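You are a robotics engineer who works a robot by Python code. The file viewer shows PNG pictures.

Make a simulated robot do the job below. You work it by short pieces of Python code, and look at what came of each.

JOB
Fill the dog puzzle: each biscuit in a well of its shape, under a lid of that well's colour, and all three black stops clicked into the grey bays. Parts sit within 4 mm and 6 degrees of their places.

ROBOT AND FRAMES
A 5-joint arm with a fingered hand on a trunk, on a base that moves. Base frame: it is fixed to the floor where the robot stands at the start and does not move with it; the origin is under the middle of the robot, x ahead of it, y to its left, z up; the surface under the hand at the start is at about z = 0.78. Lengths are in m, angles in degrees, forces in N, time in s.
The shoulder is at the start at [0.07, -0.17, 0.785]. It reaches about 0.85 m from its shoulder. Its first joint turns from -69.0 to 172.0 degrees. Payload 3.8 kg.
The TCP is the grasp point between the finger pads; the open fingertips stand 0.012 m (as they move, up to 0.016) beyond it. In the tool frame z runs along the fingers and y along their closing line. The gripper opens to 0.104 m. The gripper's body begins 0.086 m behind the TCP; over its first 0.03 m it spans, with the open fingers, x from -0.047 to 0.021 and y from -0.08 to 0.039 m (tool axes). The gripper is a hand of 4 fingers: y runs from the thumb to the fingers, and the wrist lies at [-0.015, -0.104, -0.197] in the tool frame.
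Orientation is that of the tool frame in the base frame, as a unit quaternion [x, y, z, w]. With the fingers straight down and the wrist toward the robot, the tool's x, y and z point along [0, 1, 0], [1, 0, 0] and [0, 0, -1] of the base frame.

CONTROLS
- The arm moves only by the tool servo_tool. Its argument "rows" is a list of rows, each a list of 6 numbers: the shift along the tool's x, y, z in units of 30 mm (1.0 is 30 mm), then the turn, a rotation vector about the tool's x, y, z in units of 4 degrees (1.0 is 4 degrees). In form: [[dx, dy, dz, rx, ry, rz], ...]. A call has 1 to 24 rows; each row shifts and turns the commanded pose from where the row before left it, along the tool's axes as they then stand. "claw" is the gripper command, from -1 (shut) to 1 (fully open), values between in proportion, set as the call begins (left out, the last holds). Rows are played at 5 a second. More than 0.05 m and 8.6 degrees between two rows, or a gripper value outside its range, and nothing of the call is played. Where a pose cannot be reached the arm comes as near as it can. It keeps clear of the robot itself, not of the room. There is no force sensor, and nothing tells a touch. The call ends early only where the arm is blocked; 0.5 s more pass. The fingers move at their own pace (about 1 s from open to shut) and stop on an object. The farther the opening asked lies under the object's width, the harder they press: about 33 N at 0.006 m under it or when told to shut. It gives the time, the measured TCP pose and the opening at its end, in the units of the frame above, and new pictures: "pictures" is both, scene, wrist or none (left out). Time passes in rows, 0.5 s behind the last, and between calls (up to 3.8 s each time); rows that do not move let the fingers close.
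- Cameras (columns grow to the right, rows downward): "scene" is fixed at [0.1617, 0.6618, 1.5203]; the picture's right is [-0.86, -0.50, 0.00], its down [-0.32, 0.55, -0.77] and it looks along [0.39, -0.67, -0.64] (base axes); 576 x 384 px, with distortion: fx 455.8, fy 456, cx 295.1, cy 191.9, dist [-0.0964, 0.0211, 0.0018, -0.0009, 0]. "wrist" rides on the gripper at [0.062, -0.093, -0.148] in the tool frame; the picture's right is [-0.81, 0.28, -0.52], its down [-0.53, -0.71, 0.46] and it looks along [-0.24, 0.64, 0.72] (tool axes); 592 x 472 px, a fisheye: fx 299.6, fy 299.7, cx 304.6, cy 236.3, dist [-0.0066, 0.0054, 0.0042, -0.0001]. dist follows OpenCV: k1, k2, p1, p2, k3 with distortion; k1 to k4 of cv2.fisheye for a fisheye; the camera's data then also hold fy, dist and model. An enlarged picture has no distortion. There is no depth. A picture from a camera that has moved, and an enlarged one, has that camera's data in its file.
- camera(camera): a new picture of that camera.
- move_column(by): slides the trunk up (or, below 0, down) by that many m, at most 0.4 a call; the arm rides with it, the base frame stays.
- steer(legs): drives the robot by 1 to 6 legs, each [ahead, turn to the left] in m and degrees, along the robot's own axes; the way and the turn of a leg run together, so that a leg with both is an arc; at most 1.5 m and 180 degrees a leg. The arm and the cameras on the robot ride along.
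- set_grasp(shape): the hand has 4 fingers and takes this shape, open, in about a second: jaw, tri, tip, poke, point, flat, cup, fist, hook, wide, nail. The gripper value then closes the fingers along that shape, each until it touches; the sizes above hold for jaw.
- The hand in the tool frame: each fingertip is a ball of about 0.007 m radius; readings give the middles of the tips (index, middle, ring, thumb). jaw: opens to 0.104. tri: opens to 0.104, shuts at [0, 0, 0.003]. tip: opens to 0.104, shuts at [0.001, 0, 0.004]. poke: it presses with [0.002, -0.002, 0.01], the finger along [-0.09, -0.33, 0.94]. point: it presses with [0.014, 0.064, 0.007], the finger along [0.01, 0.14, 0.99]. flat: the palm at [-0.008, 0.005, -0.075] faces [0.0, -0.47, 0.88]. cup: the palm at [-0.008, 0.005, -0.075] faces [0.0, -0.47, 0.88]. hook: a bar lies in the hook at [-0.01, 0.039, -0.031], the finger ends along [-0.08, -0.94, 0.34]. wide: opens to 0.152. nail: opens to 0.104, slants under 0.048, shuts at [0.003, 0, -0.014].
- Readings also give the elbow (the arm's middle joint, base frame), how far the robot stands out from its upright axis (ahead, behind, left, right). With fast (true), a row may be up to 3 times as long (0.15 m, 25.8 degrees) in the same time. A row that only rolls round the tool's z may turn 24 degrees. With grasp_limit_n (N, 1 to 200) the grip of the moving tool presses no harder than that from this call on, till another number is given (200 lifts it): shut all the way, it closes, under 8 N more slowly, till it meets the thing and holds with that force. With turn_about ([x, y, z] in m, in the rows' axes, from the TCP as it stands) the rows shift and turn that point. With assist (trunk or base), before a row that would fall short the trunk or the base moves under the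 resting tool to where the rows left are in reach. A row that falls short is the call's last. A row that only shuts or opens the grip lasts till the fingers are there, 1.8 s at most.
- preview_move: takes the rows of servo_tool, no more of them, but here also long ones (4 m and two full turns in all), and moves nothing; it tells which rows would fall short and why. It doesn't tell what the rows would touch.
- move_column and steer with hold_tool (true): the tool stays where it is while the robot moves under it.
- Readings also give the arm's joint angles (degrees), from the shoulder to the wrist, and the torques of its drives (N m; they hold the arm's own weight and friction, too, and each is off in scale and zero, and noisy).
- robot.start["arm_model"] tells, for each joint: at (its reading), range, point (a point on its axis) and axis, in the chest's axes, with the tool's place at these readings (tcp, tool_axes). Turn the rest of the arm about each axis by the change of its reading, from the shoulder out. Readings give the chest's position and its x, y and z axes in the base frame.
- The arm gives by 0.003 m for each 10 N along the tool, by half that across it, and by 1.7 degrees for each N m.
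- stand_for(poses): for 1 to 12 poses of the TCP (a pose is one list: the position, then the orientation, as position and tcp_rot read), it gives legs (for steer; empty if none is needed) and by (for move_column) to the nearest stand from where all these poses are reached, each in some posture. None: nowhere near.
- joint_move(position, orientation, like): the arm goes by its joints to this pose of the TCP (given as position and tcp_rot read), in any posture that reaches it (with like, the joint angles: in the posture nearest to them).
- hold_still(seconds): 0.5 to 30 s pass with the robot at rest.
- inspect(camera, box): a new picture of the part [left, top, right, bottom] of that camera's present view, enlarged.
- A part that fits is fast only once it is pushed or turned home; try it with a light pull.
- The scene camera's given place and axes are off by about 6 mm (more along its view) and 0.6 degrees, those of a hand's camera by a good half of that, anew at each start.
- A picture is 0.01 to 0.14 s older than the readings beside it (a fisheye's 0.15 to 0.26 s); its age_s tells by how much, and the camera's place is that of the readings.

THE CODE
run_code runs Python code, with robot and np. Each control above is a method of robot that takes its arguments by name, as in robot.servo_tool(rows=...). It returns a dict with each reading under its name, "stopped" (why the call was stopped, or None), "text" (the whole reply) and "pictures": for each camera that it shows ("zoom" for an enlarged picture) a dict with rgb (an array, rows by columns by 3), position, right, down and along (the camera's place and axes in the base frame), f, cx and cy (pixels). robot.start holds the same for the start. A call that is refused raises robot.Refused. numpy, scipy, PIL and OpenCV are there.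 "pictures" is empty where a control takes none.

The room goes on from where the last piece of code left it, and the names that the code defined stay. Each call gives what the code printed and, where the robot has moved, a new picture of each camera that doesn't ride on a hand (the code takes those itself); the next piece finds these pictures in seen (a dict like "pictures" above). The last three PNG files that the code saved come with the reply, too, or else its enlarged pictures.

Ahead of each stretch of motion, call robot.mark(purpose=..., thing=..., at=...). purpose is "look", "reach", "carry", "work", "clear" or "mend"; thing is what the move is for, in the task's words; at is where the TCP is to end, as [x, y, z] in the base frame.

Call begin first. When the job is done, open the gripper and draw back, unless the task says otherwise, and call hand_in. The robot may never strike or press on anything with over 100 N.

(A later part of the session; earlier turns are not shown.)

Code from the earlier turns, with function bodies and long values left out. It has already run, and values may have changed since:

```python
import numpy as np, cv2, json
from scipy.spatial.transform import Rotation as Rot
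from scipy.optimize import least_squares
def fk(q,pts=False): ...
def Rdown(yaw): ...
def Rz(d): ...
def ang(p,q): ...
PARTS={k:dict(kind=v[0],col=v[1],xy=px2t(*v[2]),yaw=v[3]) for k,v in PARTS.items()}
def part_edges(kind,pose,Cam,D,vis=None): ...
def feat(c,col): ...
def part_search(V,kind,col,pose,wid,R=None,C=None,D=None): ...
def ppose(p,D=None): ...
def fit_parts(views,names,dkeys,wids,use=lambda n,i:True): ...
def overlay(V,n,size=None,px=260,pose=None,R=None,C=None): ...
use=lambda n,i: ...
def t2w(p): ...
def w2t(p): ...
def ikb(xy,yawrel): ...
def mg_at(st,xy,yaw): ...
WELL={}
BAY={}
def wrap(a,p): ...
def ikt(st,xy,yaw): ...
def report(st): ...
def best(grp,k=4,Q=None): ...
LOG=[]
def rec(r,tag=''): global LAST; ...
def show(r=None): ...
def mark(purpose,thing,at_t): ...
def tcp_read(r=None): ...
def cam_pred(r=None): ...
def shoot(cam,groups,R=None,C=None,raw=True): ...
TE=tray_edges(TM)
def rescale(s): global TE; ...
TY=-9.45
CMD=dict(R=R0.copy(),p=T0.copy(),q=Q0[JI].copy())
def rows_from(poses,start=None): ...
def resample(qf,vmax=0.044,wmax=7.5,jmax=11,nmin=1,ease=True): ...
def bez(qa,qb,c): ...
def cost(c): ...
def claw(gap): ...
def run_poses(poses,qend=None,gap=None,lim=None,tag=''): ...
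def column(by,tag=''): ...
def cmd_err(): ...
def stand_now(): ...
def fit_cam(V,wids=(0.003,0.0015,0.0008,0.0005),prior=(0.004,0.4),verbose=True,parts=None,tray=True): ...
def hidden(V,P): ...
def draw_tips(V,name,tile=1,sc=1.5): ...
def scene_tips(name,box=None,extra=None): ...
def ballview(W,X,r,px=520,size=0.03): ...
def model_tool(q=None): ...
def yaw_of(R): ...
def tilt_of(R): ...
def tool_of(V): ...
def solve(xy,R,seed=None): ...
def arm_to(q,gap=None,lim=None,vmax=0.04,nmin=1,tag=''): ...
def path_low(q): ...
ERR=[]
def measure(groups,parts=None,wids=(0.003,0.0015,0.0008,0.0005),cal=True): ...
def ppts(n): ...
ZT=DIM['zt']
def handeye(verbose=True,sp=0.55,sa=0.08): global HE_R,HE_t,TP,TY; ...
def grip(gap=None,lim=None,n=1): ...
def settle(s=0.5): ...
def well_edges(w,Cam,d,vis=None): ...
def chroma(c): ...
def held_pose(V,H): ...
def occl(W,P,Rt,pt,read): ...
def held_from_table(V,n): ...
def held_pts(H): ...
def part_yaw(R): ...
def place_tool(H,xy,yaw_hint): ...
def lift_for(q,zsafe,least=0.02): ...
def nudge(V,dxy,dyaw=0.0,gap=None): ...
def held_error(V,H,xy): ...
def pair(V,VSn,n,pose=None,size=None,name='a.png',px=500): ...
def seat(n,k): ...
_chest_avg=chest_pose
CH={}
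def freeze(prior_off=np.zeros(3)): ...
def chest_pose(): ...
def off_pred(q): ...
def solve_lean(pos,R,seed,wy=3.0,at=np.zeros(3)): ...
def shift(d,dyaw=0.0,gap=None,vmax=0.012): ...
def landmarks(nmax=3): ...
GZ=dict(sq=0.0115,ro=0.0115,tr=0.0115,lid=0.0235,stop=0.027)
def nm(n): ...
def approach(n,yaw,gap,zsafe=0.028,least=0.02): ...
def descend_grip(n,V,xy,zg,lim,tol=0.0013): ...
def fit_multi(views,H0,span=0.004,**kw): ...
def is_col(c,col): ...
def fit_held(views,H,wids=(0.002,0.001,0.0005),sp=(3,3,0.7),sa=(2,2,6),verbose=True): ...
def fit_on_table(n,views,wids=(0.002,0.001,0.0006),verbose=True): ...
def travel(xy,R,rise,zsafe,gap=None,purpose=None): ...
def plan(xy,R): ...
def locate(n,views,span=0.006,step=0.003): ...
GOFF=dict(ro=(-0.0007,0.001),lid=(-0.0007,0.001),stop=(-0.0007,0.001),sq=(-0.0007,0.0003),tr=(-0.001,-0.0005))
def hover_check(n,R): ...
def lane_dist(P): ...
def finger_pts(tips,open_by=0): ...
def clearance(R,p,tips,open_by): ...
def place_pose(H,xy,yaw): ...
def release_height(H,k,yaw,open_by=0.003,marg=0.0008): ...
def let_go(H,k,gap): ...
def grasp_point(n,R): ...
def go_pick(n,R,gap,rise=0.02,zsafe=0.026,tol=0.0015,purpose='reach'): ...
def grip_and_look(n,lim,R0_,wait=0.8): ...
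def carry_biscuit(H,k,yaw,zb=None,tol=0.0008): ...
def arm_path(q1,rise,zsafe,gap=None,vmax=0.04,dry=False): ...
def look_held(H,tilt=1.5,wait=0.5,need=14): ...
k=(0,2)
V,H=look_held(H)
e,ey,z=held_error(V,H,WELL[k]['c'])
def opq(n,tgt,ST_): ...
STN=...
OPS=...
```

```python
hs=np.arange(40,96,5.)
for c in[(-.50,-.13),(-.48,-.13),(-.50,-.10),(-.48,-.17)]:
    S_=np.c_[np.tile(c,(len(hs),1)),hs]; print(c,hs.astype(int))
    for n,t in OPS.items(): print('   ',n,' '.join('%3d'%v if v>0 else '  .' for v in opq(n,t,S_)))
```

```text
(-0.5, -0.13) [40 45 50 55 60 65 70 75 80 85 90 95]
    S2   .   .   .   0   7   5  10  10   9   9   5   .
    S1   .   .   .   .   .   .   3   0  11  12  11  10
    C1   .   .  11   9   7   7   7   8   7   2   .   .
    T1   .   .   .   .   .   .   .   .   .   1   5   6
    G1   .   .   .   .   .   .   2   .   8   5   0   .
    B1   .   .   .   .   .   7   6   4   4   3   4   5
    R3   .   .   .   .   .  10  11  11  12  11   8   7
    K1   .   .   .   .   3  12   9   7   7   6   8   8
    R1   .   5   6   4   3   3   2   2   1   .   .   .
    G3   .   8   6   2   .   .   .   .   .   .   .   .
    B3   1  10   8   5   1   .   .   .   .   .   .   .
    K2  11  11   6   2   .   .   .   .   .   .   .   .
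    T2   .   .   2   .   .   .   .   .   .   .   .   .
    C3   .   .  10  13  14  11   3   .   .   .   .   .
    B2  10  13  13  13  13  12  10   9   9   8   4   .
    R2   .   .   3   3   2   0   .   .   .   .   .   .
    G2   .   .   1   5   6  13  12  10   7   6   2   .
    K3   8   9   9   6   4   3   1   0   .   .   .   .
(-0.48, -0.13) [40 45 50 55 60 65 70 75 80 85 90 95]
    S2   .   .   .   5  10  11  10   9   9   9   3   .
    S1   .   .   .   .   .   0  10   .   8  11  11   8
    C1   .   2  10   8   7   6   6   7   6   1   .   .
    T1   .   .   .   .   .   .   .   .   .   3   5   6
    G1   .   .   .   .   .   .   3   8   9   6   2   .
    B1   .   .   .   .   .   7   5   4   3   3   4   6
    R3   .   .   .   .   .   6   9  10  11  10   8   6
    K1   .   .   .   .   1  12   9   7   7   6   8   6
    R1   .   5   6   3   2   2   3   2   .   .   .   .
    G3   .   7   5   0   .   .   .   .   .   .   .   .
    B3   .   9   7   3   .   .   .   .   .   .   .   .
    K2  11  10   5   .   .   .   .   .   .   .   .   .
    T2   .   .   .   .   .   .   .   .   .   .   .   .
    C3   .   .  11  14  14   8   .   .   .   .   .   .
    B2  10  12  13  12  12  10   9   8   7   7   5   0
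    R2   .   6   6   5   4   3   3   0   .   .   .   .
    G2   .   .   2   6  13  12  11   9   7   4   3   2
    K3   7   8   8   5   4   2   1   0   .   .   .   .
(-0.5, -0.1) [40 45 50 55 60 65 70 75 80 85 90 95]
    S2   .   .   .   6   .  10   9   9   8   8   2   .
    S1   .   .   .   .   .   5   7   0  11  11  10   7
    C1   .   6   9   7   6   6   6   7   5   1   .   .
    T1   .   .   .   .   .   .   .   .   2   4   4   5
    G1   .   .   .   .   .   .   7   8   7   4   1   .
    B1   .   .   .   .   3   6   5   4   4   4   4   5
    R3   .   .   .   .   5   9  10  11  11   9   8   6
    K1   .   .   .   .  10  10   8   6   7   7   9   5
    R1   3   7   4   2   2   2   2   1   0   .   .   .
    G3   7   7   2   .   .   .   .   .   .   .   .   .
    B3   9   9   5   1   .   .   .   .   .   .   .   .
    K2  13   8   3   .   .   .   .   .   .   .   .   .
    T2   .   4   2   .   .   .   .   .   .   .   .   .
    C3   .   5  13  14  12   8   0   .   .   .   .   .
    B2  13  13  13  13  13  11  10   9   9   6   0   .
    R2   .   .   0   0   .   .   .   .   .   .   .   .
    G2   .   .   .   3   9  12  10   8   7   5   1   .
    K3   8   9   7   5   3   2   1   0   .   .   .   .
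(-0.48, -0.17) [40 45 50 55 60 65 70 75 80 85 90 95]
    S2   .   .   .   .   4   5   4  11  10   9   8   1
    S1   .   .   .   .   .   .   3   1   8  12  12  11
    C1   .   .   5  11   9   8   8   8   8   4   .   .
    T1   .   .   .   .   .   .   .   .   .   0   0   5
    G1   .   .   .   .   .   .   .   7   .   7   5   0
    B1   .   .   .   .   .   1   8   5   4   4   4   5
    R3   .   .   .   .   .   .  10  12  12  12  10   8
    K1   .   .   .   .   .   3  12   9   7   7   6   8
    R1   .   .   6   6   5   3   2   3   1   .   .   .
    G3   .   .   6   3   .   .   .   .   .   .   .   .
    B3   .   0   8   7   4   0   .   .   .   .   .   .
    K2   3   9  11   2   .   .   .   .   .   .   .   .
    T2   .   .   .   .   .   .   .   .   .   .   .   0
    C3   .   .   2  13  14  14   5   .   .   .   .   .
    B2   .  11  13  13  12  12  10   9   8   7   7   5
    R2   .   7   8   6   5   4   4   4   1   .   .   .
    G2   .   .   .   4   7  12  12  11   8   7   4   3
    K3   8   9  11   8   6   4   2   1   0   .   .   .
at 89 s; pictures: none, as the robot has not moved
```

```python
def info(st,xy,y):
    q,g,m=ikt(st,xy,y); gr=np.hypot(ikt(st,xy+[.002,0],y)[1]-g,ikt(st,xy+[0,.002],y)[1]-g)[0]/.002
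    return '%6.1f q=%s g=%.3f grad=%.1f m=%.0f'%(y,np.round(q[0]).astype(int).tolist(),g[0],gr,m[0])
def lid_options(st,n,l,ys=(55,70,85,100,115,130)):
    p=PARTS[n]; d=wrap(90-p['yaw'],180)
    for dd in([d,d-180*np.sign(d)] if abs(d)>70 else [d]):
        for y in ys:
            if ikt(st,p['xy'],y-dd)[2][0]>0 and ikt(st,BAY[l],y)[2][0]>0: print('  ',n,info(st,p['xy'],y-dd),' ->',info(st,BAY[l],y))
for st in[(-.495,-.105,84)]:
    for n,y in(('T1',135.5),('T1',143.5),('S1',107),('S2',104),('C1',80)): print('  ',n,info(st,PARTS[n]['xy'],y))
    for k,y in(((-1,1),112),((-1,1),120),((1,1),90),((0,3),90),((0,1),85)): print('  ',k,info(st,WELL[k]['c'],y))
    for n in('G1','B1','R3','K1'): lid_options(st,n,0)
```

```text
T1  135.5 q=[-54, 109, 64, 55, 66] g=0.327 grad=1.5 m=12
   T1  143.5 q=[-55, 111, 61, 63, 62] g=0.310 grad=1.8 m=11
   S1  107.0 q=[-55, 93, 79, 25, 74] g=0.431 grad=0.8 m=11
   S2  104.0 q=[-57, 78, 60, 42, 61] g=0.474 grad=0.9 m=9
   C1   80.0 q=[-52, 75, 59, 28, 78] g=0.482 grad=1.0 m=14
   (-1, 1)  112.0 q=[-61, 74, 101, 6, 50] g=0.515 grad=0.5 m=5
   (-1, 1)  120.0 q=[-63, 78, 100, 11, 47] g=0.507 grad=0.5 m=3
   (1, 1)   90.0 q=[-54, 71, 81, 13, 66] g=0.523 grad=0.6 m=12
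   (0, 3)   90.0 q=[-55, 58, 85, 9, 54] g=0.569 grad=0.5 m=11
   (0, 1)   85.0 q=[-54, 46, 69, 22, 45] g=0.619 grad=0.5 m=12
   G1  109.6 q=[-55, 91, 57, 48, 70] g=0.399 grad=1.2 m=11  ->   55.0 q=[-35, 39, 79, -17, 60] g=0.638 grad=3.6 m=31
   G1  124.6 q=[-58, 96, 51, 62, 62] g=0.364 grad=1.5 m=8  ->   70.0 q=[-48, 55, 92, -12, 66] g=0.569 grad=1.1 m=18
   G1  139.6 q=[-61, 101, 44, 76, 53] g=0.325 grad=2.0 m=5  ->   85.0 q=[-53, 63, 92, -1, 62] g=0.546 grad=0.7 m=13
   G1  154.6 q=[-65, 106, 37, 89, 43] g=0.288 grad=2.8 m=1  ->  100.0 q=[-57, 71, 90, 10, 57] g=0.527 grad=0.5 m=9
   B1   61.3 q=[-58, 103, 77, -1, 122] g=0.401 grad=0.8 m=8  ->  115.0 q=[-61, 78, 88, 21, 51] g=0.509 grad=0.5 m=5
   B1   76.3 q=[-54, 100, 72, 13, 107] g=0.384 grad=1.0 m=12  ->  130.0 q=[-65, 85, 86, 30, 45] g=0.493 grad=0.5 m=1
   R3   55.2 q=[-59, 96, 136, -63, 120] g=0.400 grad=0.9 m=7  ->   55.0 q=[-35, 39, 79, -17, 60] g=0.638 grad=3.6 m=31
   R3   70.2 q=[-52, 80, 128, -47, 91] g=0.431 grad=1.4 m=14  ->   70.0 q=[-48, 55, 92, -12, 66] g=0.569 grad=1.1 m=18
   R3   85.2 q=[-53, 79, 122, -31, 78] g=0.450 grad=1.1 m=13  ->   85.0 q=[-53, 63, 92, -1, 62] g=0.546 grad=0.7 m=13
   R3  100.2 q=[-55, 84, 117, -17, 71] g=0.455 grad=0.9 m=11  ->  100.0 q=[-57, 71, 90, 10, 57] g=0.527 grad=0.5 m=9
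   R3  115.2 q=[-57, 90, 112, -4, 64] g=0.454 grad=0.7 m=9  ->  115.0 q=[-61, 78, 88, 21, 51] g=0.509 grad=0.5 m=5
   R3  130.2 q=[-59, 96, 108, 8, 57] g=0.448 grad=0.7 m=7  ->  130.0 q=[-65, 85, 86, 30, 45] g=0.493 grad=0.5 m=1
   K1   50.3 q=[-60, 97, 115, -44, 126] g=0.442 grad=0.5 m=6  ->  100.0 q=[-57, 71, 90, 10, 57] g=0.527 grad=0.5 m=9
   K1   65.3 q=[-54, 86, 109, -31, 101] g=0.456 grad=0.8 m=12  ->  115.0 q=[-61, 78, 88, 21, 51] g=0.509 grad=0.5 m=5
   K1   80.3 q=[-53, 84, 104, -16, 87] g=0.464 grad=0.8 m=13  ->  130.0 q=[-65, 85, 86, 30, 45] g=0.493 grad=0.5 m=1
at 89 s; pictures: none, as the robot has not moved
```

```python
def drive(legs):
    Rc,_=chest_pose(); o=Rc.T@off_pred(CMD['q'])
    r=rec(robot.steer(legs=[[float(a),float(b)] for a,b in legs]),'steer'); print('steer',r['stopped'],r['t'])
    assert not r['stopped'],r['text']
    settle(1.2); U,_,Vt=np.linalg.svd(np.array(LAST['chest axes']).T)
    CH.update(R=Rz(TY).T@U@Vt,p=w2t(LAST['chest position']),i=len(LOG)); ERR.clear(); CH['prior']=np.zeros(3); print('stand',stand_now()); cmd_err()
    V=measure(landmarks()); return V
stB=np.array([-.495,-.12,83]); st=stand_now(); d=stB[:2]-st[:2]; hd=np.degrees(np.arctan2(d[1],d[0])); print(st,hd,np.linalg.norm(d))
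mark('reach','triangular biscuit',np.r_[PARTS['T1']['xy'],ZT+GZ['tr']])
column(0.04)
h1=hd-(stB[2]-hd); V=drive([[0,h1-st[2]],[np.linalg.norm(d),stB[2]-h1]])
```

```text
[-0.5516 -0.5053 95.9818] 81.63881287970365 0.3894411360771273
steer None 93.6
stand [-0.4928 -0.1179 83.1443]
vs commanded (chest frame): mm [ 2.   1.  -0.5] deg [-0.29 -0.05 -0.01] dq [ 0.   0.3  0.2 -0.4  0.1]
cam fit wrist n 389 tray 80 ['B1', 'G1', 'K1', 'R3', 'S1', 'T1'] res 0.060 shift [ 0.25 -0.51 -0.1   0.14  0.26 -0.02] sd [0.37 0.53 0.19 0.14 0.1  0.04]
tool [145.1 226.1  52.8] yaw 98.99 tilt [ 0.79 -3.82] | vs model [-1.1  1.9 -0.6] [ 0.15 -0.04 -0.03] | vs reading [-0.4 -0.2 -0.1]
at 95 s; pictures: scene, 378_zoom.png, 379_zoom.png, 380_zoom.png
```

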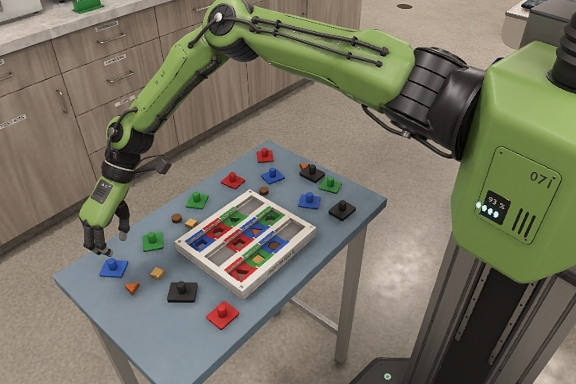

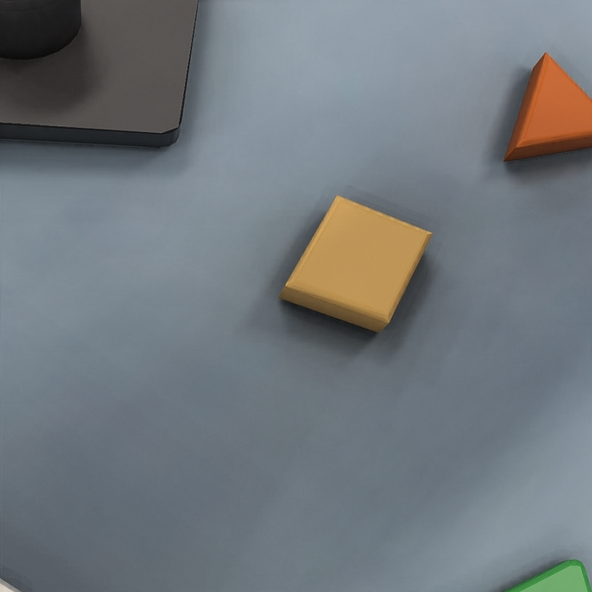

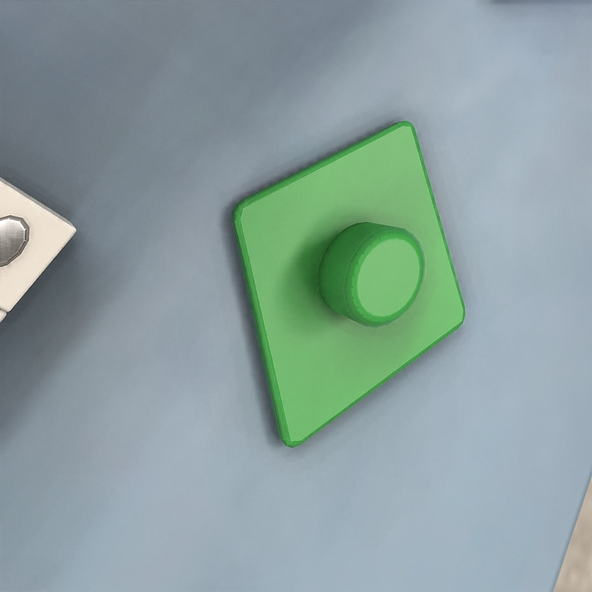

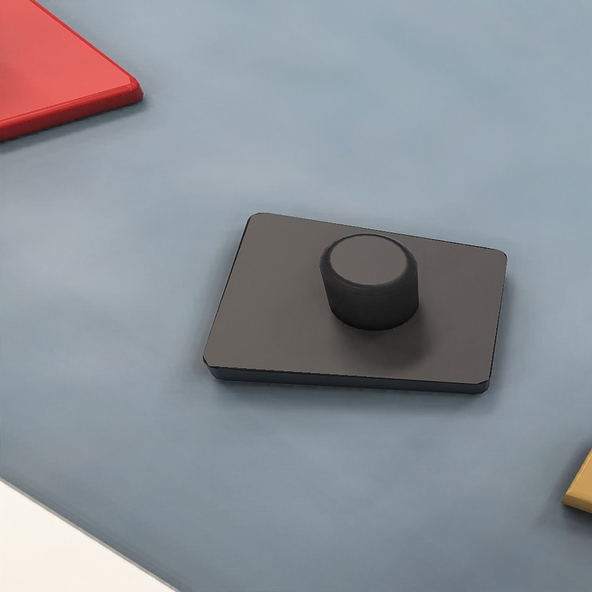

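```python
Rg=Rdown(140); V=go_pick('T1',Rg,0.029,rise=0); V,e=hover_check('T1',Rg)
assert np.linalg.norm(e)<0.0022 and abs(V['pt'][2]-ZT-GZ['tr'])<0.0015
V,H=grip_and_look('T1',3,Rg)
```

```text
path rows 8 extra 0.00 lean 3.8
cam fit wrist n 552 tray 258 ['B1', 'C1', 'G1', 'K1', 'R3', 'S1', 'S2'] res 0.086 shift [-0.09 -0.46  0.55  0.18  0.07  0.06] sd [0.4  0.71 0.23 0.14 0.08 0.04]
tool [ 84.5 246.1 124. ] yaw 139.79 tilt [-0.  -0.3] | vs model [-1.6  2.3 -1. ] [-0.01 -0.29 -0.21] | vs reading [-0.4 -0.   0.9]
   T1 wrist [56] moved [0.38 0.16 0.39] res 0.05
to go [ 1.  -1.2] in tool axes [ 0.3 -1.5]
cam fit wrist n 346 tray 144 ['B1', 'G1', 'K1', 'R3', 'S1'] res 0.081 shift [ 0.23  0.06 -0.89  0.38  0.32 -0.09] sd [0.22 0.33 0.2  0.11 0.08 0.04]
tool [ 85.2 245.6 -14.5] yaw 139.64 tilt [ 0.31 -0.25] | vs model [-1.5  2.6  0.3] [ 0.31 -0.3  -0.36] | vs reading [-0.4  1.1  0. ]
   T1 wrist [32] moved [ 0.16  0.14 -0.06] res 0.03
to go [ 0.2 -0.6] in tool axes [ 0.3 -0.5]
grip: t 101.5 gap 0.0093 tips [[0.0098, 0.0085, 0.0054], [-0.0074, 0.0113, 0.004], [-0.0253, -0.0068, -0.0549], [0.0002, -0.0165, 0.0033]] None
cam fit wrist n 347 tray 144 ['B1', 'G1', 'K1', 'R3', 'S1'] res 0.081 shift [-0.09 -0.11 -0.78  0.38  0.31 -0.09] sd [0.21 0.32 0.2  0.11 0.08 0.04]
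tool [ 85.  245.4 -14.6] yaw 139.63 tilt [ 0.3  -0.26] | vs model [-1.7  2.4  0.2] [ 0.31 -0.31 -0.37] | vs reading [-0.7  0.9  0.1]
gap 0.008 [[0.0091, 0.0082, 0.005], [-0.0074, 0.0113, 0.004], [-0.0001, -0.0162, 0.0032]]
held T1 n [22, 5] good 23 res 0.060 t [-1.58 -0.66 12.89] change [-0.74 -0.47  0.02  0.12 -0.03 -0.61] sd [0.16 0.32 0.3  0.97 0.98 1.21]
at 102 s; pictures: scene, a.png
```

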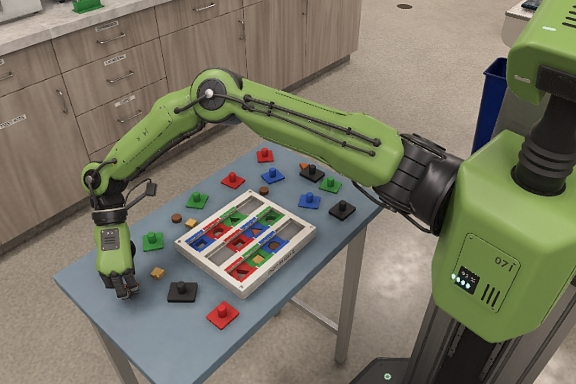

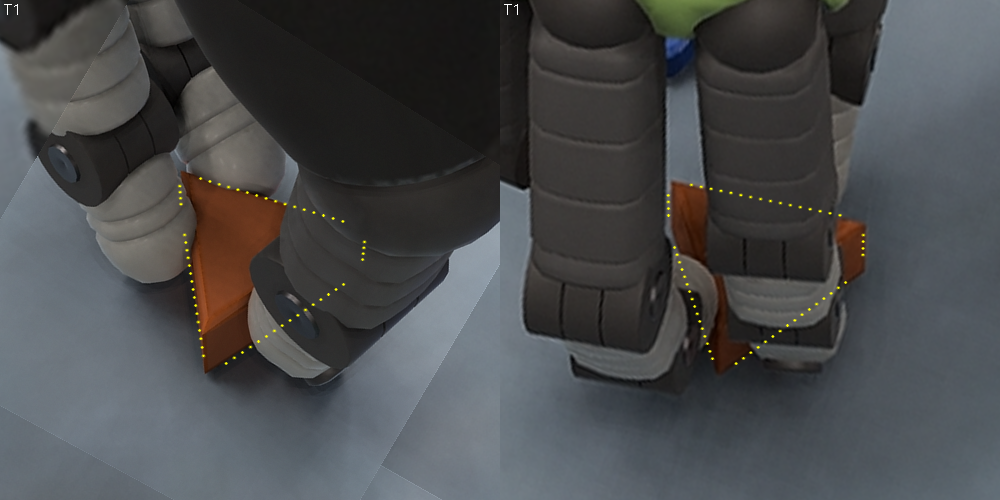

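```python
V,H,e,ey=carry_biscuit(H,(-1,1),116); pair(V,V['scene'],'T1',held_pose(V,H),px=700)
```

```text
yaw 115.5 release at -0.2
cam fit wrist n 496 tray 315 ['B1', 'G1', 'R3', 'S1'] res 0.051 shift [-0.81 -1.86 -0.36  0.1  -0.1   0.13] sd [0.23 0.22 0.15 0.07 0.07 0.02]
tool [-68.1  79.1  27.8] yaw 115.46 tilt [ 0.09 -0.47] | vs model [-2.3  2.2 -0.5] [ 0.08 -0.46 -0.07] | vs reading [-0.8 -1.6 -0.1]
held T1 n [20, 9] good 26 res 0.024 t [-1.7  -0.81 12.93] change [-0.12 -0.15  0.03  0.22 -0.13  0.93] sd [0.15 0.29 0.31 1.44 1.44 1.11]
part [-66.09  79.13  14.84] to go [ 1.02 -0.57] yaw 1.00 tilt [-0.4  0.3]
cam fit wrist n 485 tray 307 ['B1', 'G1', 'K1', 'R3', 'S1'] res 0.048 shift [-0.28 -1.06 -1.28  0.12 -0.01  0.04] sd [0.2  0.18 0.13 0.06 0.07 0.02]
tool [-66.6  79.1  12.8] yaw 116.52 tilt [ 0.36 -0.77] | vs model [-1.6  2.6 -0.4] [ 0.08 -0.56  0.01] | vs reading [-0.3 -0.7 -1. ]
held T1 n [20, 7] good 25 res 0.033 t [-1.71 -0.83 12.88] change [-0.02 -0.02 -0.05  0.16  0.01  0.17] sd [0.16 0.29 0.32 1.39 1.45 1.08]
part [-64.48  79.21  -0.09] to go [-0.58 -0.65] yaw 0.11 tilt [-0.8  0.2]
clearance 0.9 gap 0.008
at 110 s; pictures: scene, a.png
```

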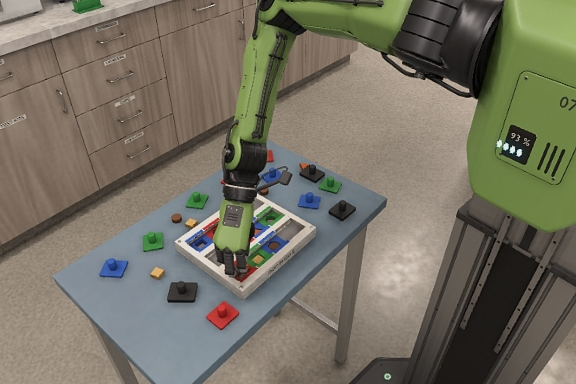

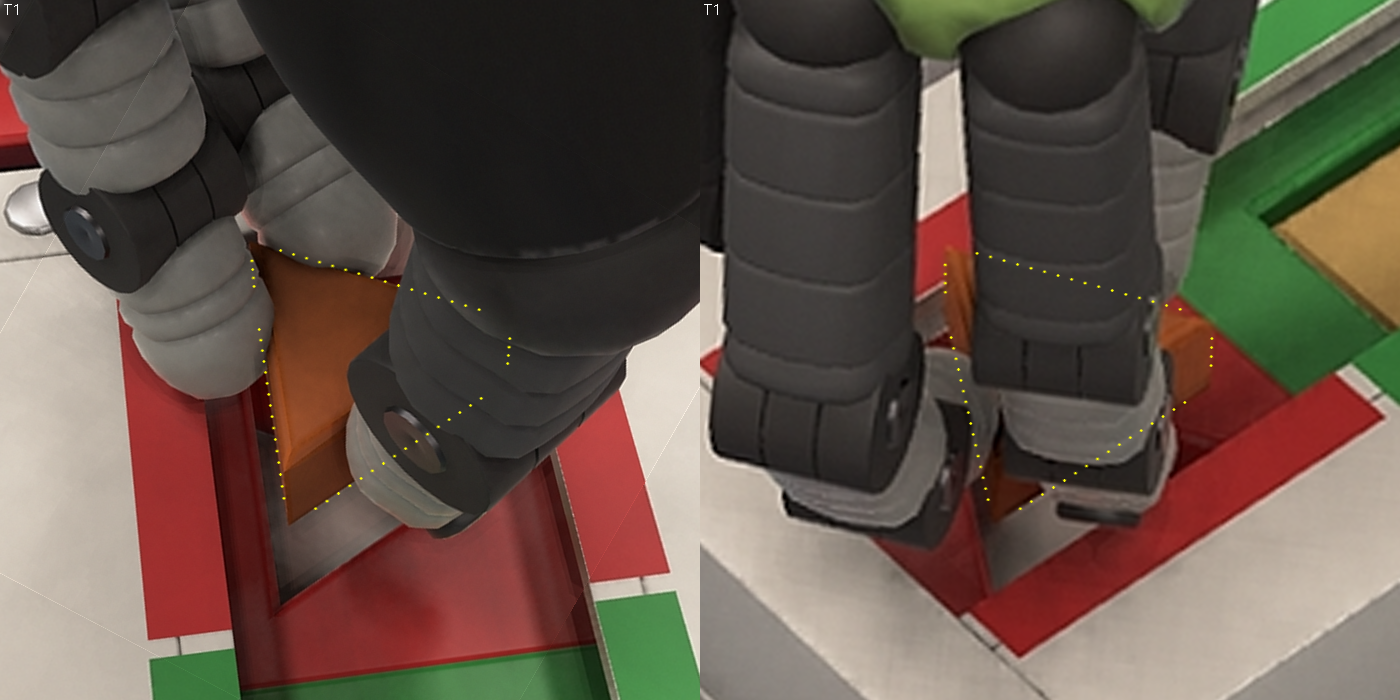

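```python
let_go(H,(-1,1),0.028)
```

```text
grip: t 112.0 gap 0.0296 tips [[0.0084, 0.022, 0.0045], [-0.0081, 0.0211, 0.0042], [-0.0253, -0.0067, -0.056], [-0.0005, -0.0224, 0.0027]] None
at 112 s; pictures: scene, b.png
```

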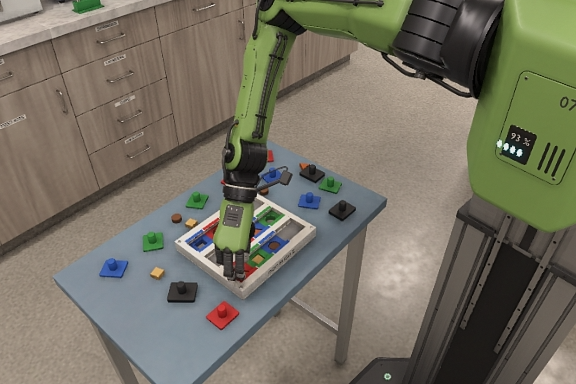

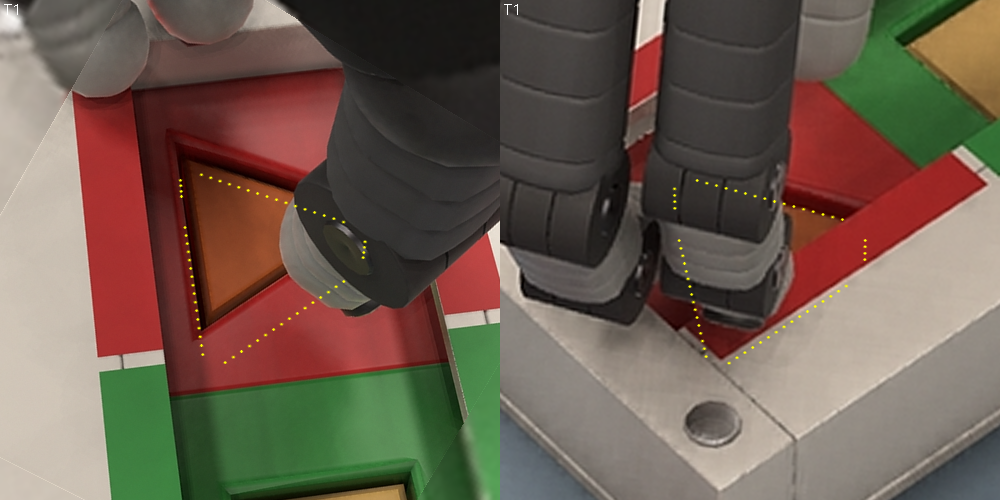

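```python
GOFF['sq']=(0.0002,0.0003)
def pick_biscuit(n,yaw,gap,lim=4,**kw):
    Rg=Rdown(yaw) if np.ndim(yaw)==0 else yaw; V=go_pick(n,Rg,gap,**kw); V,e=hover_check(n,Rg)
    assert np.linalg.norm(e)<0.002 and abs(V['pt'][2]-ZT-GZ[PARTS[n]['kind']])<0.0016
    V,H=grip_and_look(n,lim,Rg); assert H['cnt']>14 and LAST['finger_gap']>0.005; return V,H
V,H=pick_biscuit('S1',90+wrap(PARTS['S1']['yaw'],90),None,rise=0.008)
print(release_height(H,(1,1),90))
```

```text
path rows 8 extra 0.00 lean 4.8
cam fit wrist n 417 tray 289 ['B1', 'G1', 'K1', 'R3'] res 0.051 shift [-0.81 -1.04  0.27  0.11 -0.1   0.  ] sd [0.48 0.59 0.13 0.13 0.11 0.03]
tool [ 75.4 190.5  96.6] yaw 107.15 tilt [ 0.18 -0.44] | vs model [-3.5  4.6  0.5] [ 0.18 -0.44 -0.03] | vs reading [-0.6 -0.8  0.5]
   S1 wrist [72] moved [0.15 0.04 0.3 ] res 0.09
to go [ 2.1 -2.5] in tool axes [-1.2 -3. ]
cam fit wrist n 369 tray 159 ['B1', 'G1', 'K1', 'R3'] res 0.054 shift [ 0.08 -0.81  0.44  0.42  0.05  0.03] sd [0.15 0.31 0.15 0.13 0.05 0.03]
tool [ 77.2 188.6 -15.1] yaw 107.18 tilt [ 0.58 -0.14] | vs model [-3.2  4.5  1.4] [ 0.61 -0.41 -0.02] | vs reading [-0.1  0.3  1.2]
   S1 wrist [44] moved [0.1  0.71 0.25] res 0.03
to go [ 0.2 -0.6] in tool axes [-0.1 -0.6]
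grip: t 119.2 gap 0.0195 tips [[0.0099, 0.0149, 0.0041], [-0.0088, 0.014, 0.0038], [-0.0244, -0.0073, -0.058], [0.0, -0.0188, 0.0011]] None
cam fit wrist n 371 tray 159 ['B1', 'G1', 'K1', 'R3'] res 0.052 shift [-0.35 -0.04 -0.14  0.44  0.03  0.03] sd [0.14 0.3  0.14 0.12 0.05 0.03]
tool [ 77.  188.4 -15. ] yaw 107.17 tilt [ 0.6  -0.16] | vs model [-3.4  4.3  1.4] [ 0.63 -0.43 -0.02] | vs reading [-0.5  1.1  0.7]
gap 0.0185 [[0.0084, 0.015, 0.0048], [-0.0079, 0.0141, 0.004], [0.0006, -0.0179, 0.0013]]
held S1 n [47, 40] good 82 res 0.086 t [-0.09 -0.76 12.23] change [-0.05 -0.43 -0.2  -0.26  0.    2.15] sd [0.11 0.15 0.19 0.95 0.87 0.73]
-0.003985280139533474
at 120 s; pictures: scene, a.png
```

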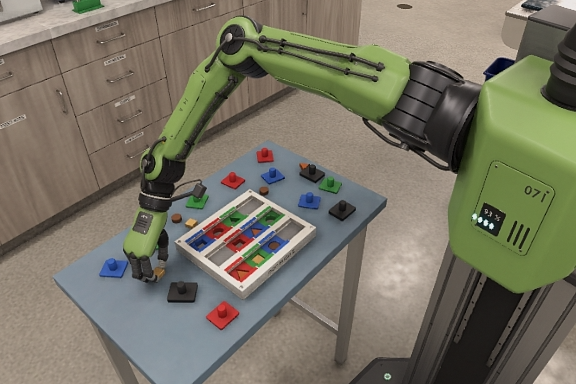

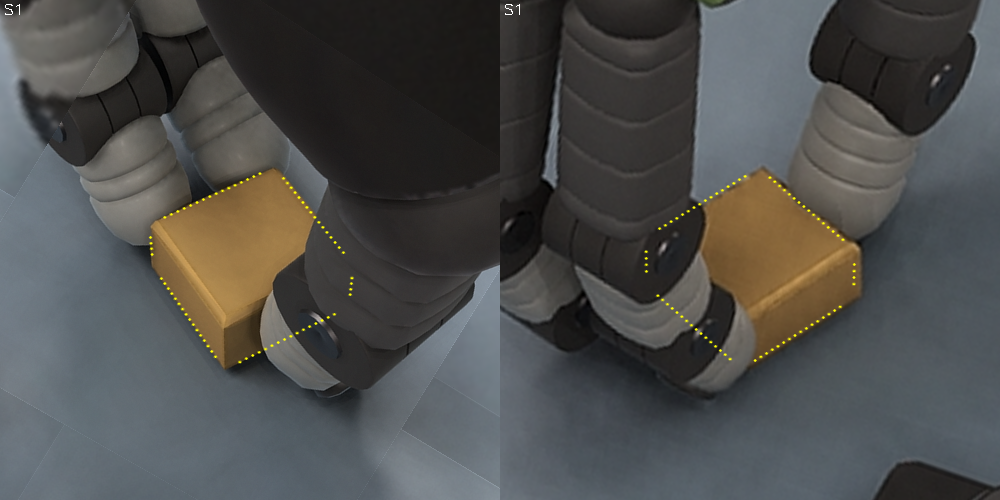

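```python
def reanchor(V,gain=0.85,gr=0.7):
    Rc,pc=_chest_avg(); CH.update(R=Rc,p=pc,i=len(LOG))
    pm=Rc.T@(V['pt']-pc); Rm=Rc.T@V['Rt']; d=pm-CMD['p']; w=Rot.from_matrix(Rm@CMD['R'].T).as_rotvec()
    CMD['p']=CMD['p']+gain*d; CMD['R']=Rot.from_rotvec(gr*w).as_matrix()@CMD['R']
    f=lambda q:np.r_[(fk(q)[0]-CMD['p'])*1000,3*np.degrees(Rot.from_matrix(fk(q)[1]@CMD['R'].T).as_rotvec())]
    r=least_squares(f,CMD['q']); CMD['q']=r.x; ERR.clear(); CH['prior']=Rc@d*(1-gain)
    print('re-anchored by',np.round(d*1000,1),np.round(np.degrees(w),2),'left',np.round(r.fun,1))
cmd_err(); reanchor(V); cmd_err()
V,H,e,ey=carry_biscuit(H,(1,1),90)
```

```text
vs commanded (chest frame): mm [3.6 1.9 1.7] deg [-0.43 -0.24 -0.05] dq [ 0.2  0.4  0.8 -1.1  0.1]
re-anchored by [4.6 2.7 2.4] [-0.35 -0.67 -0.02] left [ 0.2 -0.1 -0.3  0.2  0.1  0.1]
vs commanded (chest frame): mm [-0.4 -0.4 -0.4] deg [-0.19  0.23 -0.04] dq [-0.2  0.3  0.2 -0.4  0.1]
yaw 92.1 release at -4.0
cam fit wrist n 656 tray 416 ['C1', 'G1', 'G2', 'K1', 'R3', 'S2'] res 0.070 shift [-2.15 -0.79  0.29  0.09 -0.17 -0.11] sd [0.21 0.21 0.11 0.06 0.06 0.02]
tool [61.5 77.8 27.8] yaw 92.13 tilt [-0.37 -0.22] | vs model [-0.7 -0.8 -0.2] [-0.37 -0.21 -0.01] | vs reading [-1.5 -0.7  0.6]
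held S1 n [47, 45] good 84 res 0.043 t [-0.71 -1.19 11.92] change [-0.62 -0.43 -0.31 -0.16 -0.11 -0.25] sd [0.11 0.16 0.19 1.3  1.07 0.78]
part [62.35 76.58 15.9 ] to go [-0.28  1.98] yaw -0.24 tilt [0.  0.5]
cam fit wrist n 631 tray 389 ['C1', 'G1', 'G2', 'K1', 'R3', 'S2'] res 0.063 shift [-0.07  0.5  -1.38  0.17 -0.04 -0.03] sd [0.15 0.18 0.11 0.06 0.05 0.02]
tool [61.5 79.2  7.3] yaw 91.63 tilt [-0.27 -0.19] | vs model [-0.5 -0.9 -0.8] [-0.4  -0.05 -0.25] | vs reading [ 0.1  0.9 -1.1]
held S1 n [47, 46] good 84 res 0.030 t [-0.37 -1.08 11.99] change [ 0.34  0.11  0.07 -0.47  0.06  0.59] sd [0.11 0.15 0.17 1.25 1.02 0.72]
part [62.   78.11 -4.64] to go [0.07 0.45] yaw 0.85 tilt [ 0.1 -0.1]
clearance 1.1 gap 0.0178
at 126 s; pictures: scene, a.png
```

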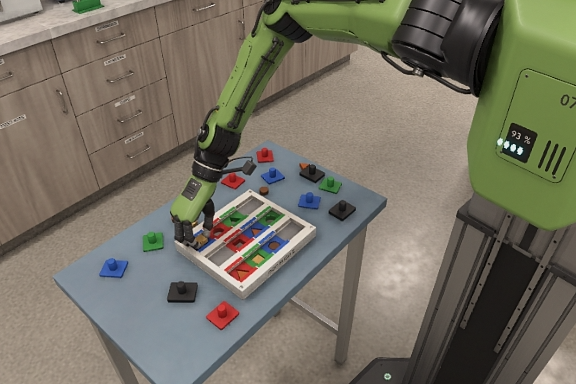

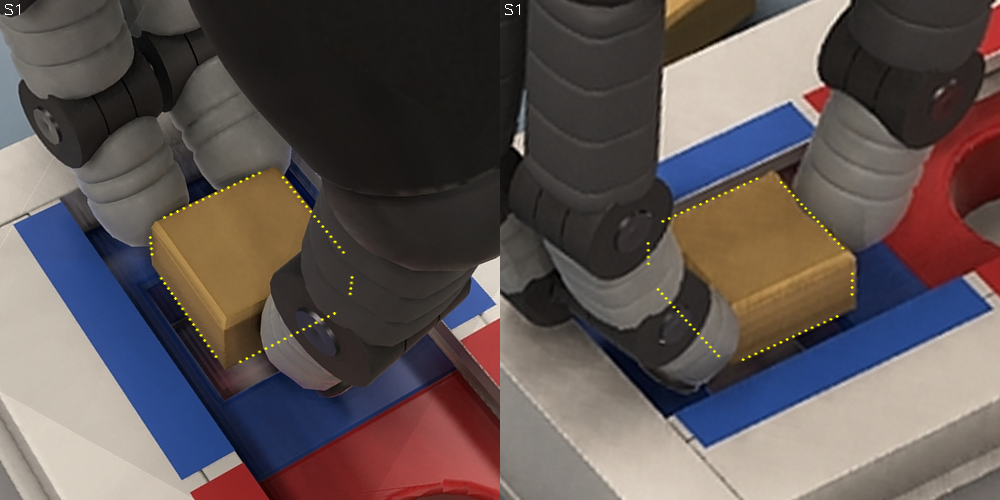

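```python
Vp=V; let_go(H,(1,1),0.023)
```

```text
grip: t 127.3 gap 0.023 tips [[0.0085, 0.0174, 0.0039], [-0.0084, 0.0172, 0.0035], [-0.0253, -0.0064, -0.0578], [-0.0004, -0.0195, 0.0035]] None
at 128 s; pictures: scene, b.png
```

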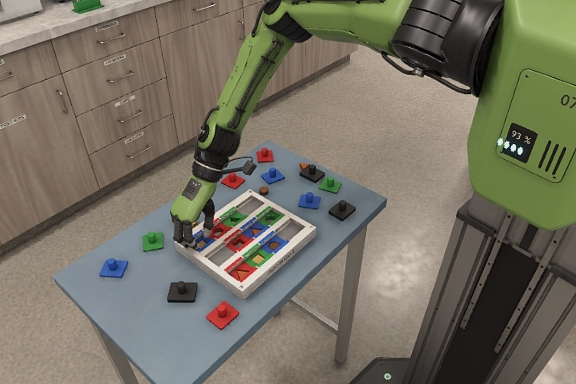

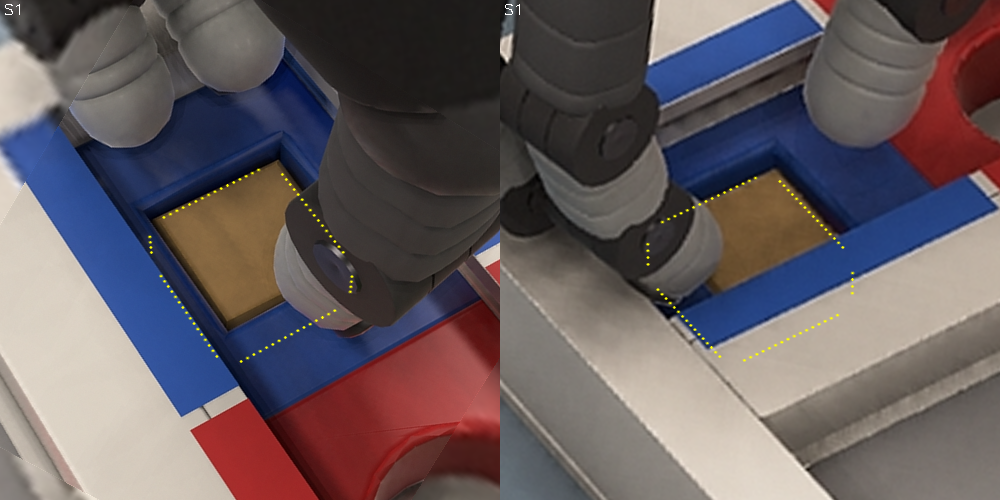

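```python
reanchor(Vp,0.5,0.4); column(0.022)
V,H=pick_biscuit('S2',90+wrap(PARTS['S2']['yaw'],90),0.029,rise=0); reanchor(V,0.6,0.5)
V,H,e,ey=carry_biscuit(H,(0,3),90)
```

```text
re-anchored by [-1.5  0.4 -0.9] [-0.1   0.4  -0.25] left [-0.  0.  0. -0. -0. -0.]
path rows 5 extra 0.00 lean 1.7
cam fit wrist n 777 tray 542 ['C1', 'C3', 'G1', 'G2', 'K1', 'R3'] res 0.067 shift [ 0.02 -1.55 -1.17  0.25  0.03 -0.02] sd [0.2  0.21 0.14 0.05 0.05 0.02]
tool [139.9  43.7  72.3] yaw 103.68 tilt [-0.19 -0.06] | vs model [ 0.7 -0.7  0.2] [-0.2  -0.06 -0.18] | vs reading [-0.  -0.9 -0.7]
   S2 wrist [72] moved [ 0.06 -0.19  0.35] res 0.07
to go [-1.  -0.1] in tool axes [1.  0.2]
cam fit wrist n 652 tray 471 ['G2', 'K1', 'R3'] res 0.074 shift [-0.21 -0.49 -0.52  0.12 -0.05 -0.11] sd [0.12 0.13 0.15 0.04 0.04 0.03]
tool [140.8  44.6 -16.2] yaw 103.82 tilt [-0.01  0.04] | vs model [1.6 0.3 0. ] [-0.02  0.04 -0.05] | vs reading [ 0.1 -0.2 -0.3]
   S2 wrist [42] moved [ 0.08 -0.19  0.71] res 0.06
to go [-1.9 -1.1] in tool axes [ 2.1 -0.6]
Traceback (most recent call last):
  File "code78", line 3, in <module>
    V,H=pick_biscuit('S2',90+wrap(PARTS['S2']['yaw'],90),0.029,rise=0); reanchor(V,0.6,0.5)
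        ~~~~~~~~~~~~^^^^^^^^^^^^^^^^^^^^^^^^^^^^^^^^^^^^^^^^^^^^^^^^^^
  File "code75", line 5, in pick_biscuit
    assert np.linalg.norm(e)<0.002 and abs(V['pt'][2]-ZT-GZ[PARTS[n]['kind']])<0.0016
           ^^^^^^^^^^^^^^^^^^^^^^^^^^^^^^^^^^^^^^^^^^^^^^^^^^^^^^^^^^^^^^^^^^^^^^^^^^
AssertionError
at 133 s; pictures: scene, 537_zoom.png, 538_zoom.png, 539_zoom.png
```

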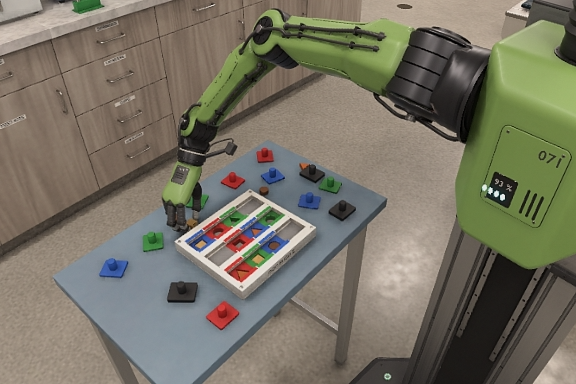

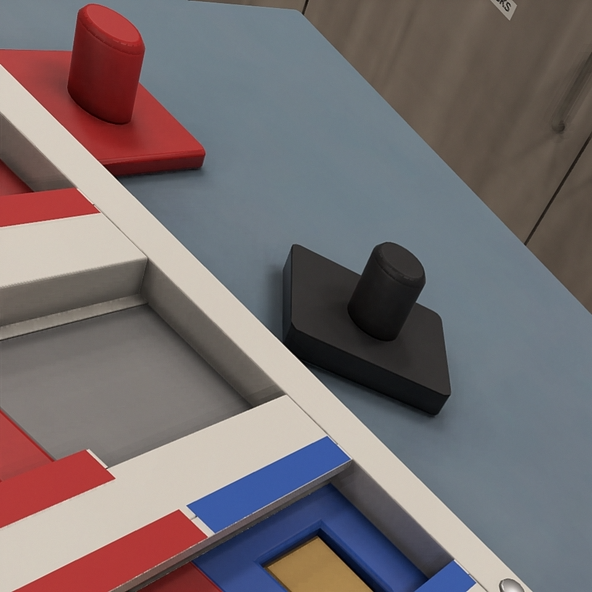

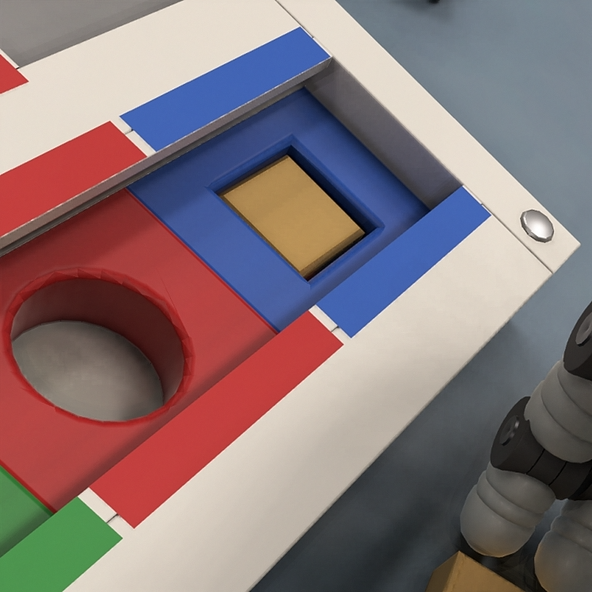

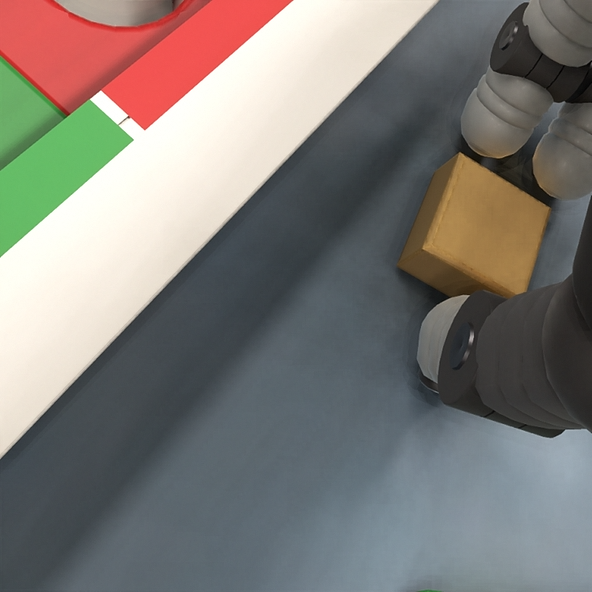

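```python
def pick_biscuit(n,yaw,gap,lim=4,resume=None,**kw):
    Rg=Rdown(yaw) if np.ndim(yaw)==0 else yaw
    if resume is None: V=go_pick(n,Rg,gap,**kw)
    V,e=hover_check(n,Rg) if resume is None else resume
    dz=ZT+GZ[PARTS[n]['kind']]-V['pt'][2]; et=V['Rt'][:2,:2].T@e
    if abs(et[0])>0.0015 or abs(et[1])>0.0025 or abs(dz)>0.0015:
        shift(np.r_[0.85*e,dz]); V,e=hover_check(n,Rg); assert np.linalg.norm(e)<0.002
    V,H=grip_and_look(n,lim,Rg); assert H['cnt']>14 and LAST['finger_gap']>0.005; return V,H
yw=90+wrap(PARTS['S2']['yaw'],90); V=measure(landmarks(),cal=False); e=grasp_point('S2',Rdown(yw))-V['pt'][:2]
V,H=pick_biscuit('S2',yw,None,resume=(V,e)); reanchor(V,0.6,0.5)
V,H,e,ey=carry_biscuit(H,(0,3),90)
```

```text
cam fit wrist n 697 tray 471 ['G2', 'K1', 'R3', 'S2'] res 0.073 shift [-0.23 -0.49 -0.48  0.12 -0.06 -0.11] sd [0.12 0.13 0.13 0.04 0.04 0.03]
tool [140.8  44.6 -16.1] yaw 103.82 tilt [-0.01  0.03] | vs model [1.7 0.3 0.1] [-0.02  0.03 -0.05] | vs reading [ 0.1 -0.2 -0.2]
cam fit wrist n 669 tray 483 ['G2', 'K1', 'R3'] res 0.076 shift [-1.43 -2.65 -0.99  0.12 -0.04  0.05] sd [0.13 0.13 0.15 0.05 0.05 0.03]
tool [139.1  42.9 -15.2] yaw 103.75 tilt [-0.31  0.35] | vs model [ 1.6 -0.6  0.9] [-0.24 -0.14 -0.14] | vs reading [-1.4 -2.3 -0.7]
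   S2 wrist [41] moved [ 0.14 -0.21  0.51] res 0.06
to go [-0.2  0.7] in tool axes [0.1 0.8]
grip: t 135.2 gap 0.018 tips [[0.0085, 0.0151, 0.004], [-0.0083, 0.017, 0.0039], [-0.0259, -0.0061, -0.0598], [0.0, -0.0175, 0.0032]] None
cam fit wrist n 662 tray 482 ['G2', 'K1', 'R3'] res 0.076 shift [-1.46 -2.6  -0.91  0.12 -0.04  0.04] sd [0.13 0.13 0.15 0.05 0.05 0.03]
tool [139.1  42.8 -15.2] yaw 103.74 tilt [-0.31  0.34] | vs model [ 1.6 -0.7  0.8] [-0.24 -0.14 -0.15] | vs reading [-1.4 -2.3 -0.7]
gap 0.018 [[0.0085, 0.0151, 0.004], [-0.0088, 0.0153, 0.0035], [0.0, -0.0175, 0.0032]]
held S2 n [46, 35] good 74 res 0.080 t [ 0.49 -0.21 12.16] change [ 0.32 -1.38 -0.12 -0.15  0.14 -0.52] sd [0.11 0.16 0.19 0.94 0.9  0.77]
re-anchored by [-0.8 -1.4  0.9] [-0.17  0.22 -0.15] left [ 0.1 -0.1 -0.2  0.2  0.   0.1]
yaw 89.4 release at -10.0
cam fit wrist n 622 tray 425 ['C1', 'G2', 'K1', 'R3'] res 0.052 shift [-2.25 -1.49 -0.41  0.15 -0.17  0.03] sd [0.14 0.16 0.12 0.05 0.04 0.02]
tool [-0.4 23.  29.2] yaw 89.62 tilt [-0.22  0.26] | vs model [-0.4 -0.   1.2] [-0.23  0.26  0.27] | vs reading [-1.9 -1.1  0. ]
held S2 n [48, 42] good 85 res 0.071 t [ 0.44 -0.17 12.35] change [-0.05  0.04  0.19 -0.16 -0.01  0.31] sd [0.13 0.17 0.2  1.28 1.13 0.81]
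part [-0.85 22.82 16.89] to go [ 0.85 -0.39] yaw 0.05 tilt [-0.  -0.3]
cam fit wrist n 580 tray 402 ['C1', 'G2', 'K1', 'R3'] res 0.058 shift [ 0.03 -0.58 -0.21  0.13 -0.13  0.1 ] sd [0.11 0.15 0.12 0.05 0.04 0.02]
tool [ 0.3 22.6  2.4] yaw 89.58 tilt [-0.13  0.19] | vs model [-0.3 -0.2  1.3] [-0.14  0.2   0.18] | vs reading [ 0.2 -0.1  0.1]
held S2 n [48, 42] good 85 res 0.092 t [ 0.52 -0.04 12.42] change [ 0.08  0.13  0.08 -0.22  0.24 -0.61] sd [0.14 0.18 0.22 1.35 1.26 0.83]
part [-0.25 22.55 -9.98] to go [ 0.25 -0.11] yaw -0.52 tilt [ 0.2 -0.6]
clearance 1.5 gap 0.018
at 143 s; pictures: scene, a.png
```

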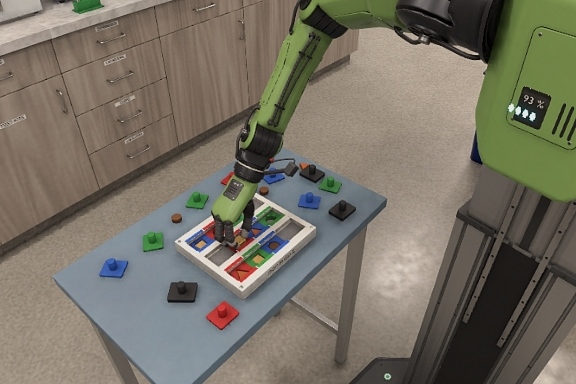

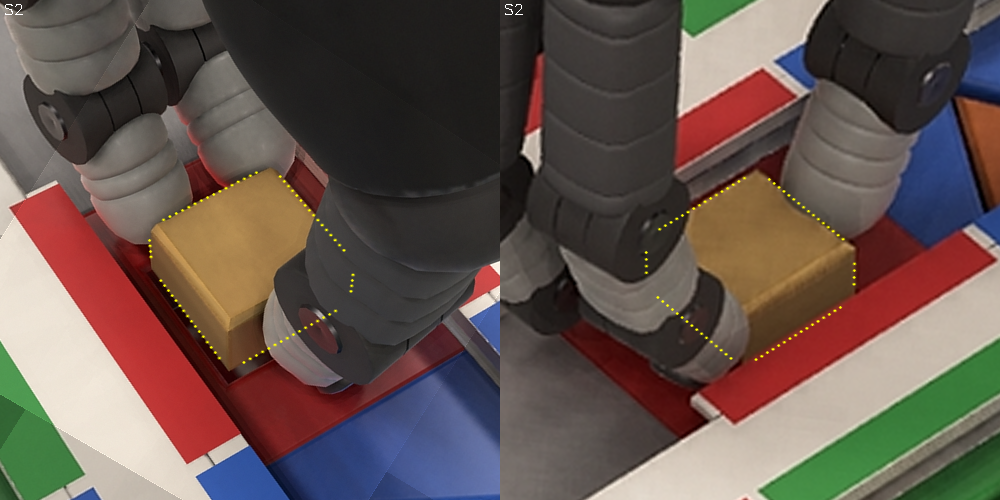

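```python
Vp=V; let_go(H,(0,3),0.032)
```

```text
grip: t 144.7 gap 0.0306 tips [[0.0088, 0.0233, 0.0047], [-0.0091, 0.0228, 0.0039], [-0.0244, -0.0063, -0.0556], [0.0004, -0.0243, 0.0035]] None
at 145 s; pictures: scene, b.png
```

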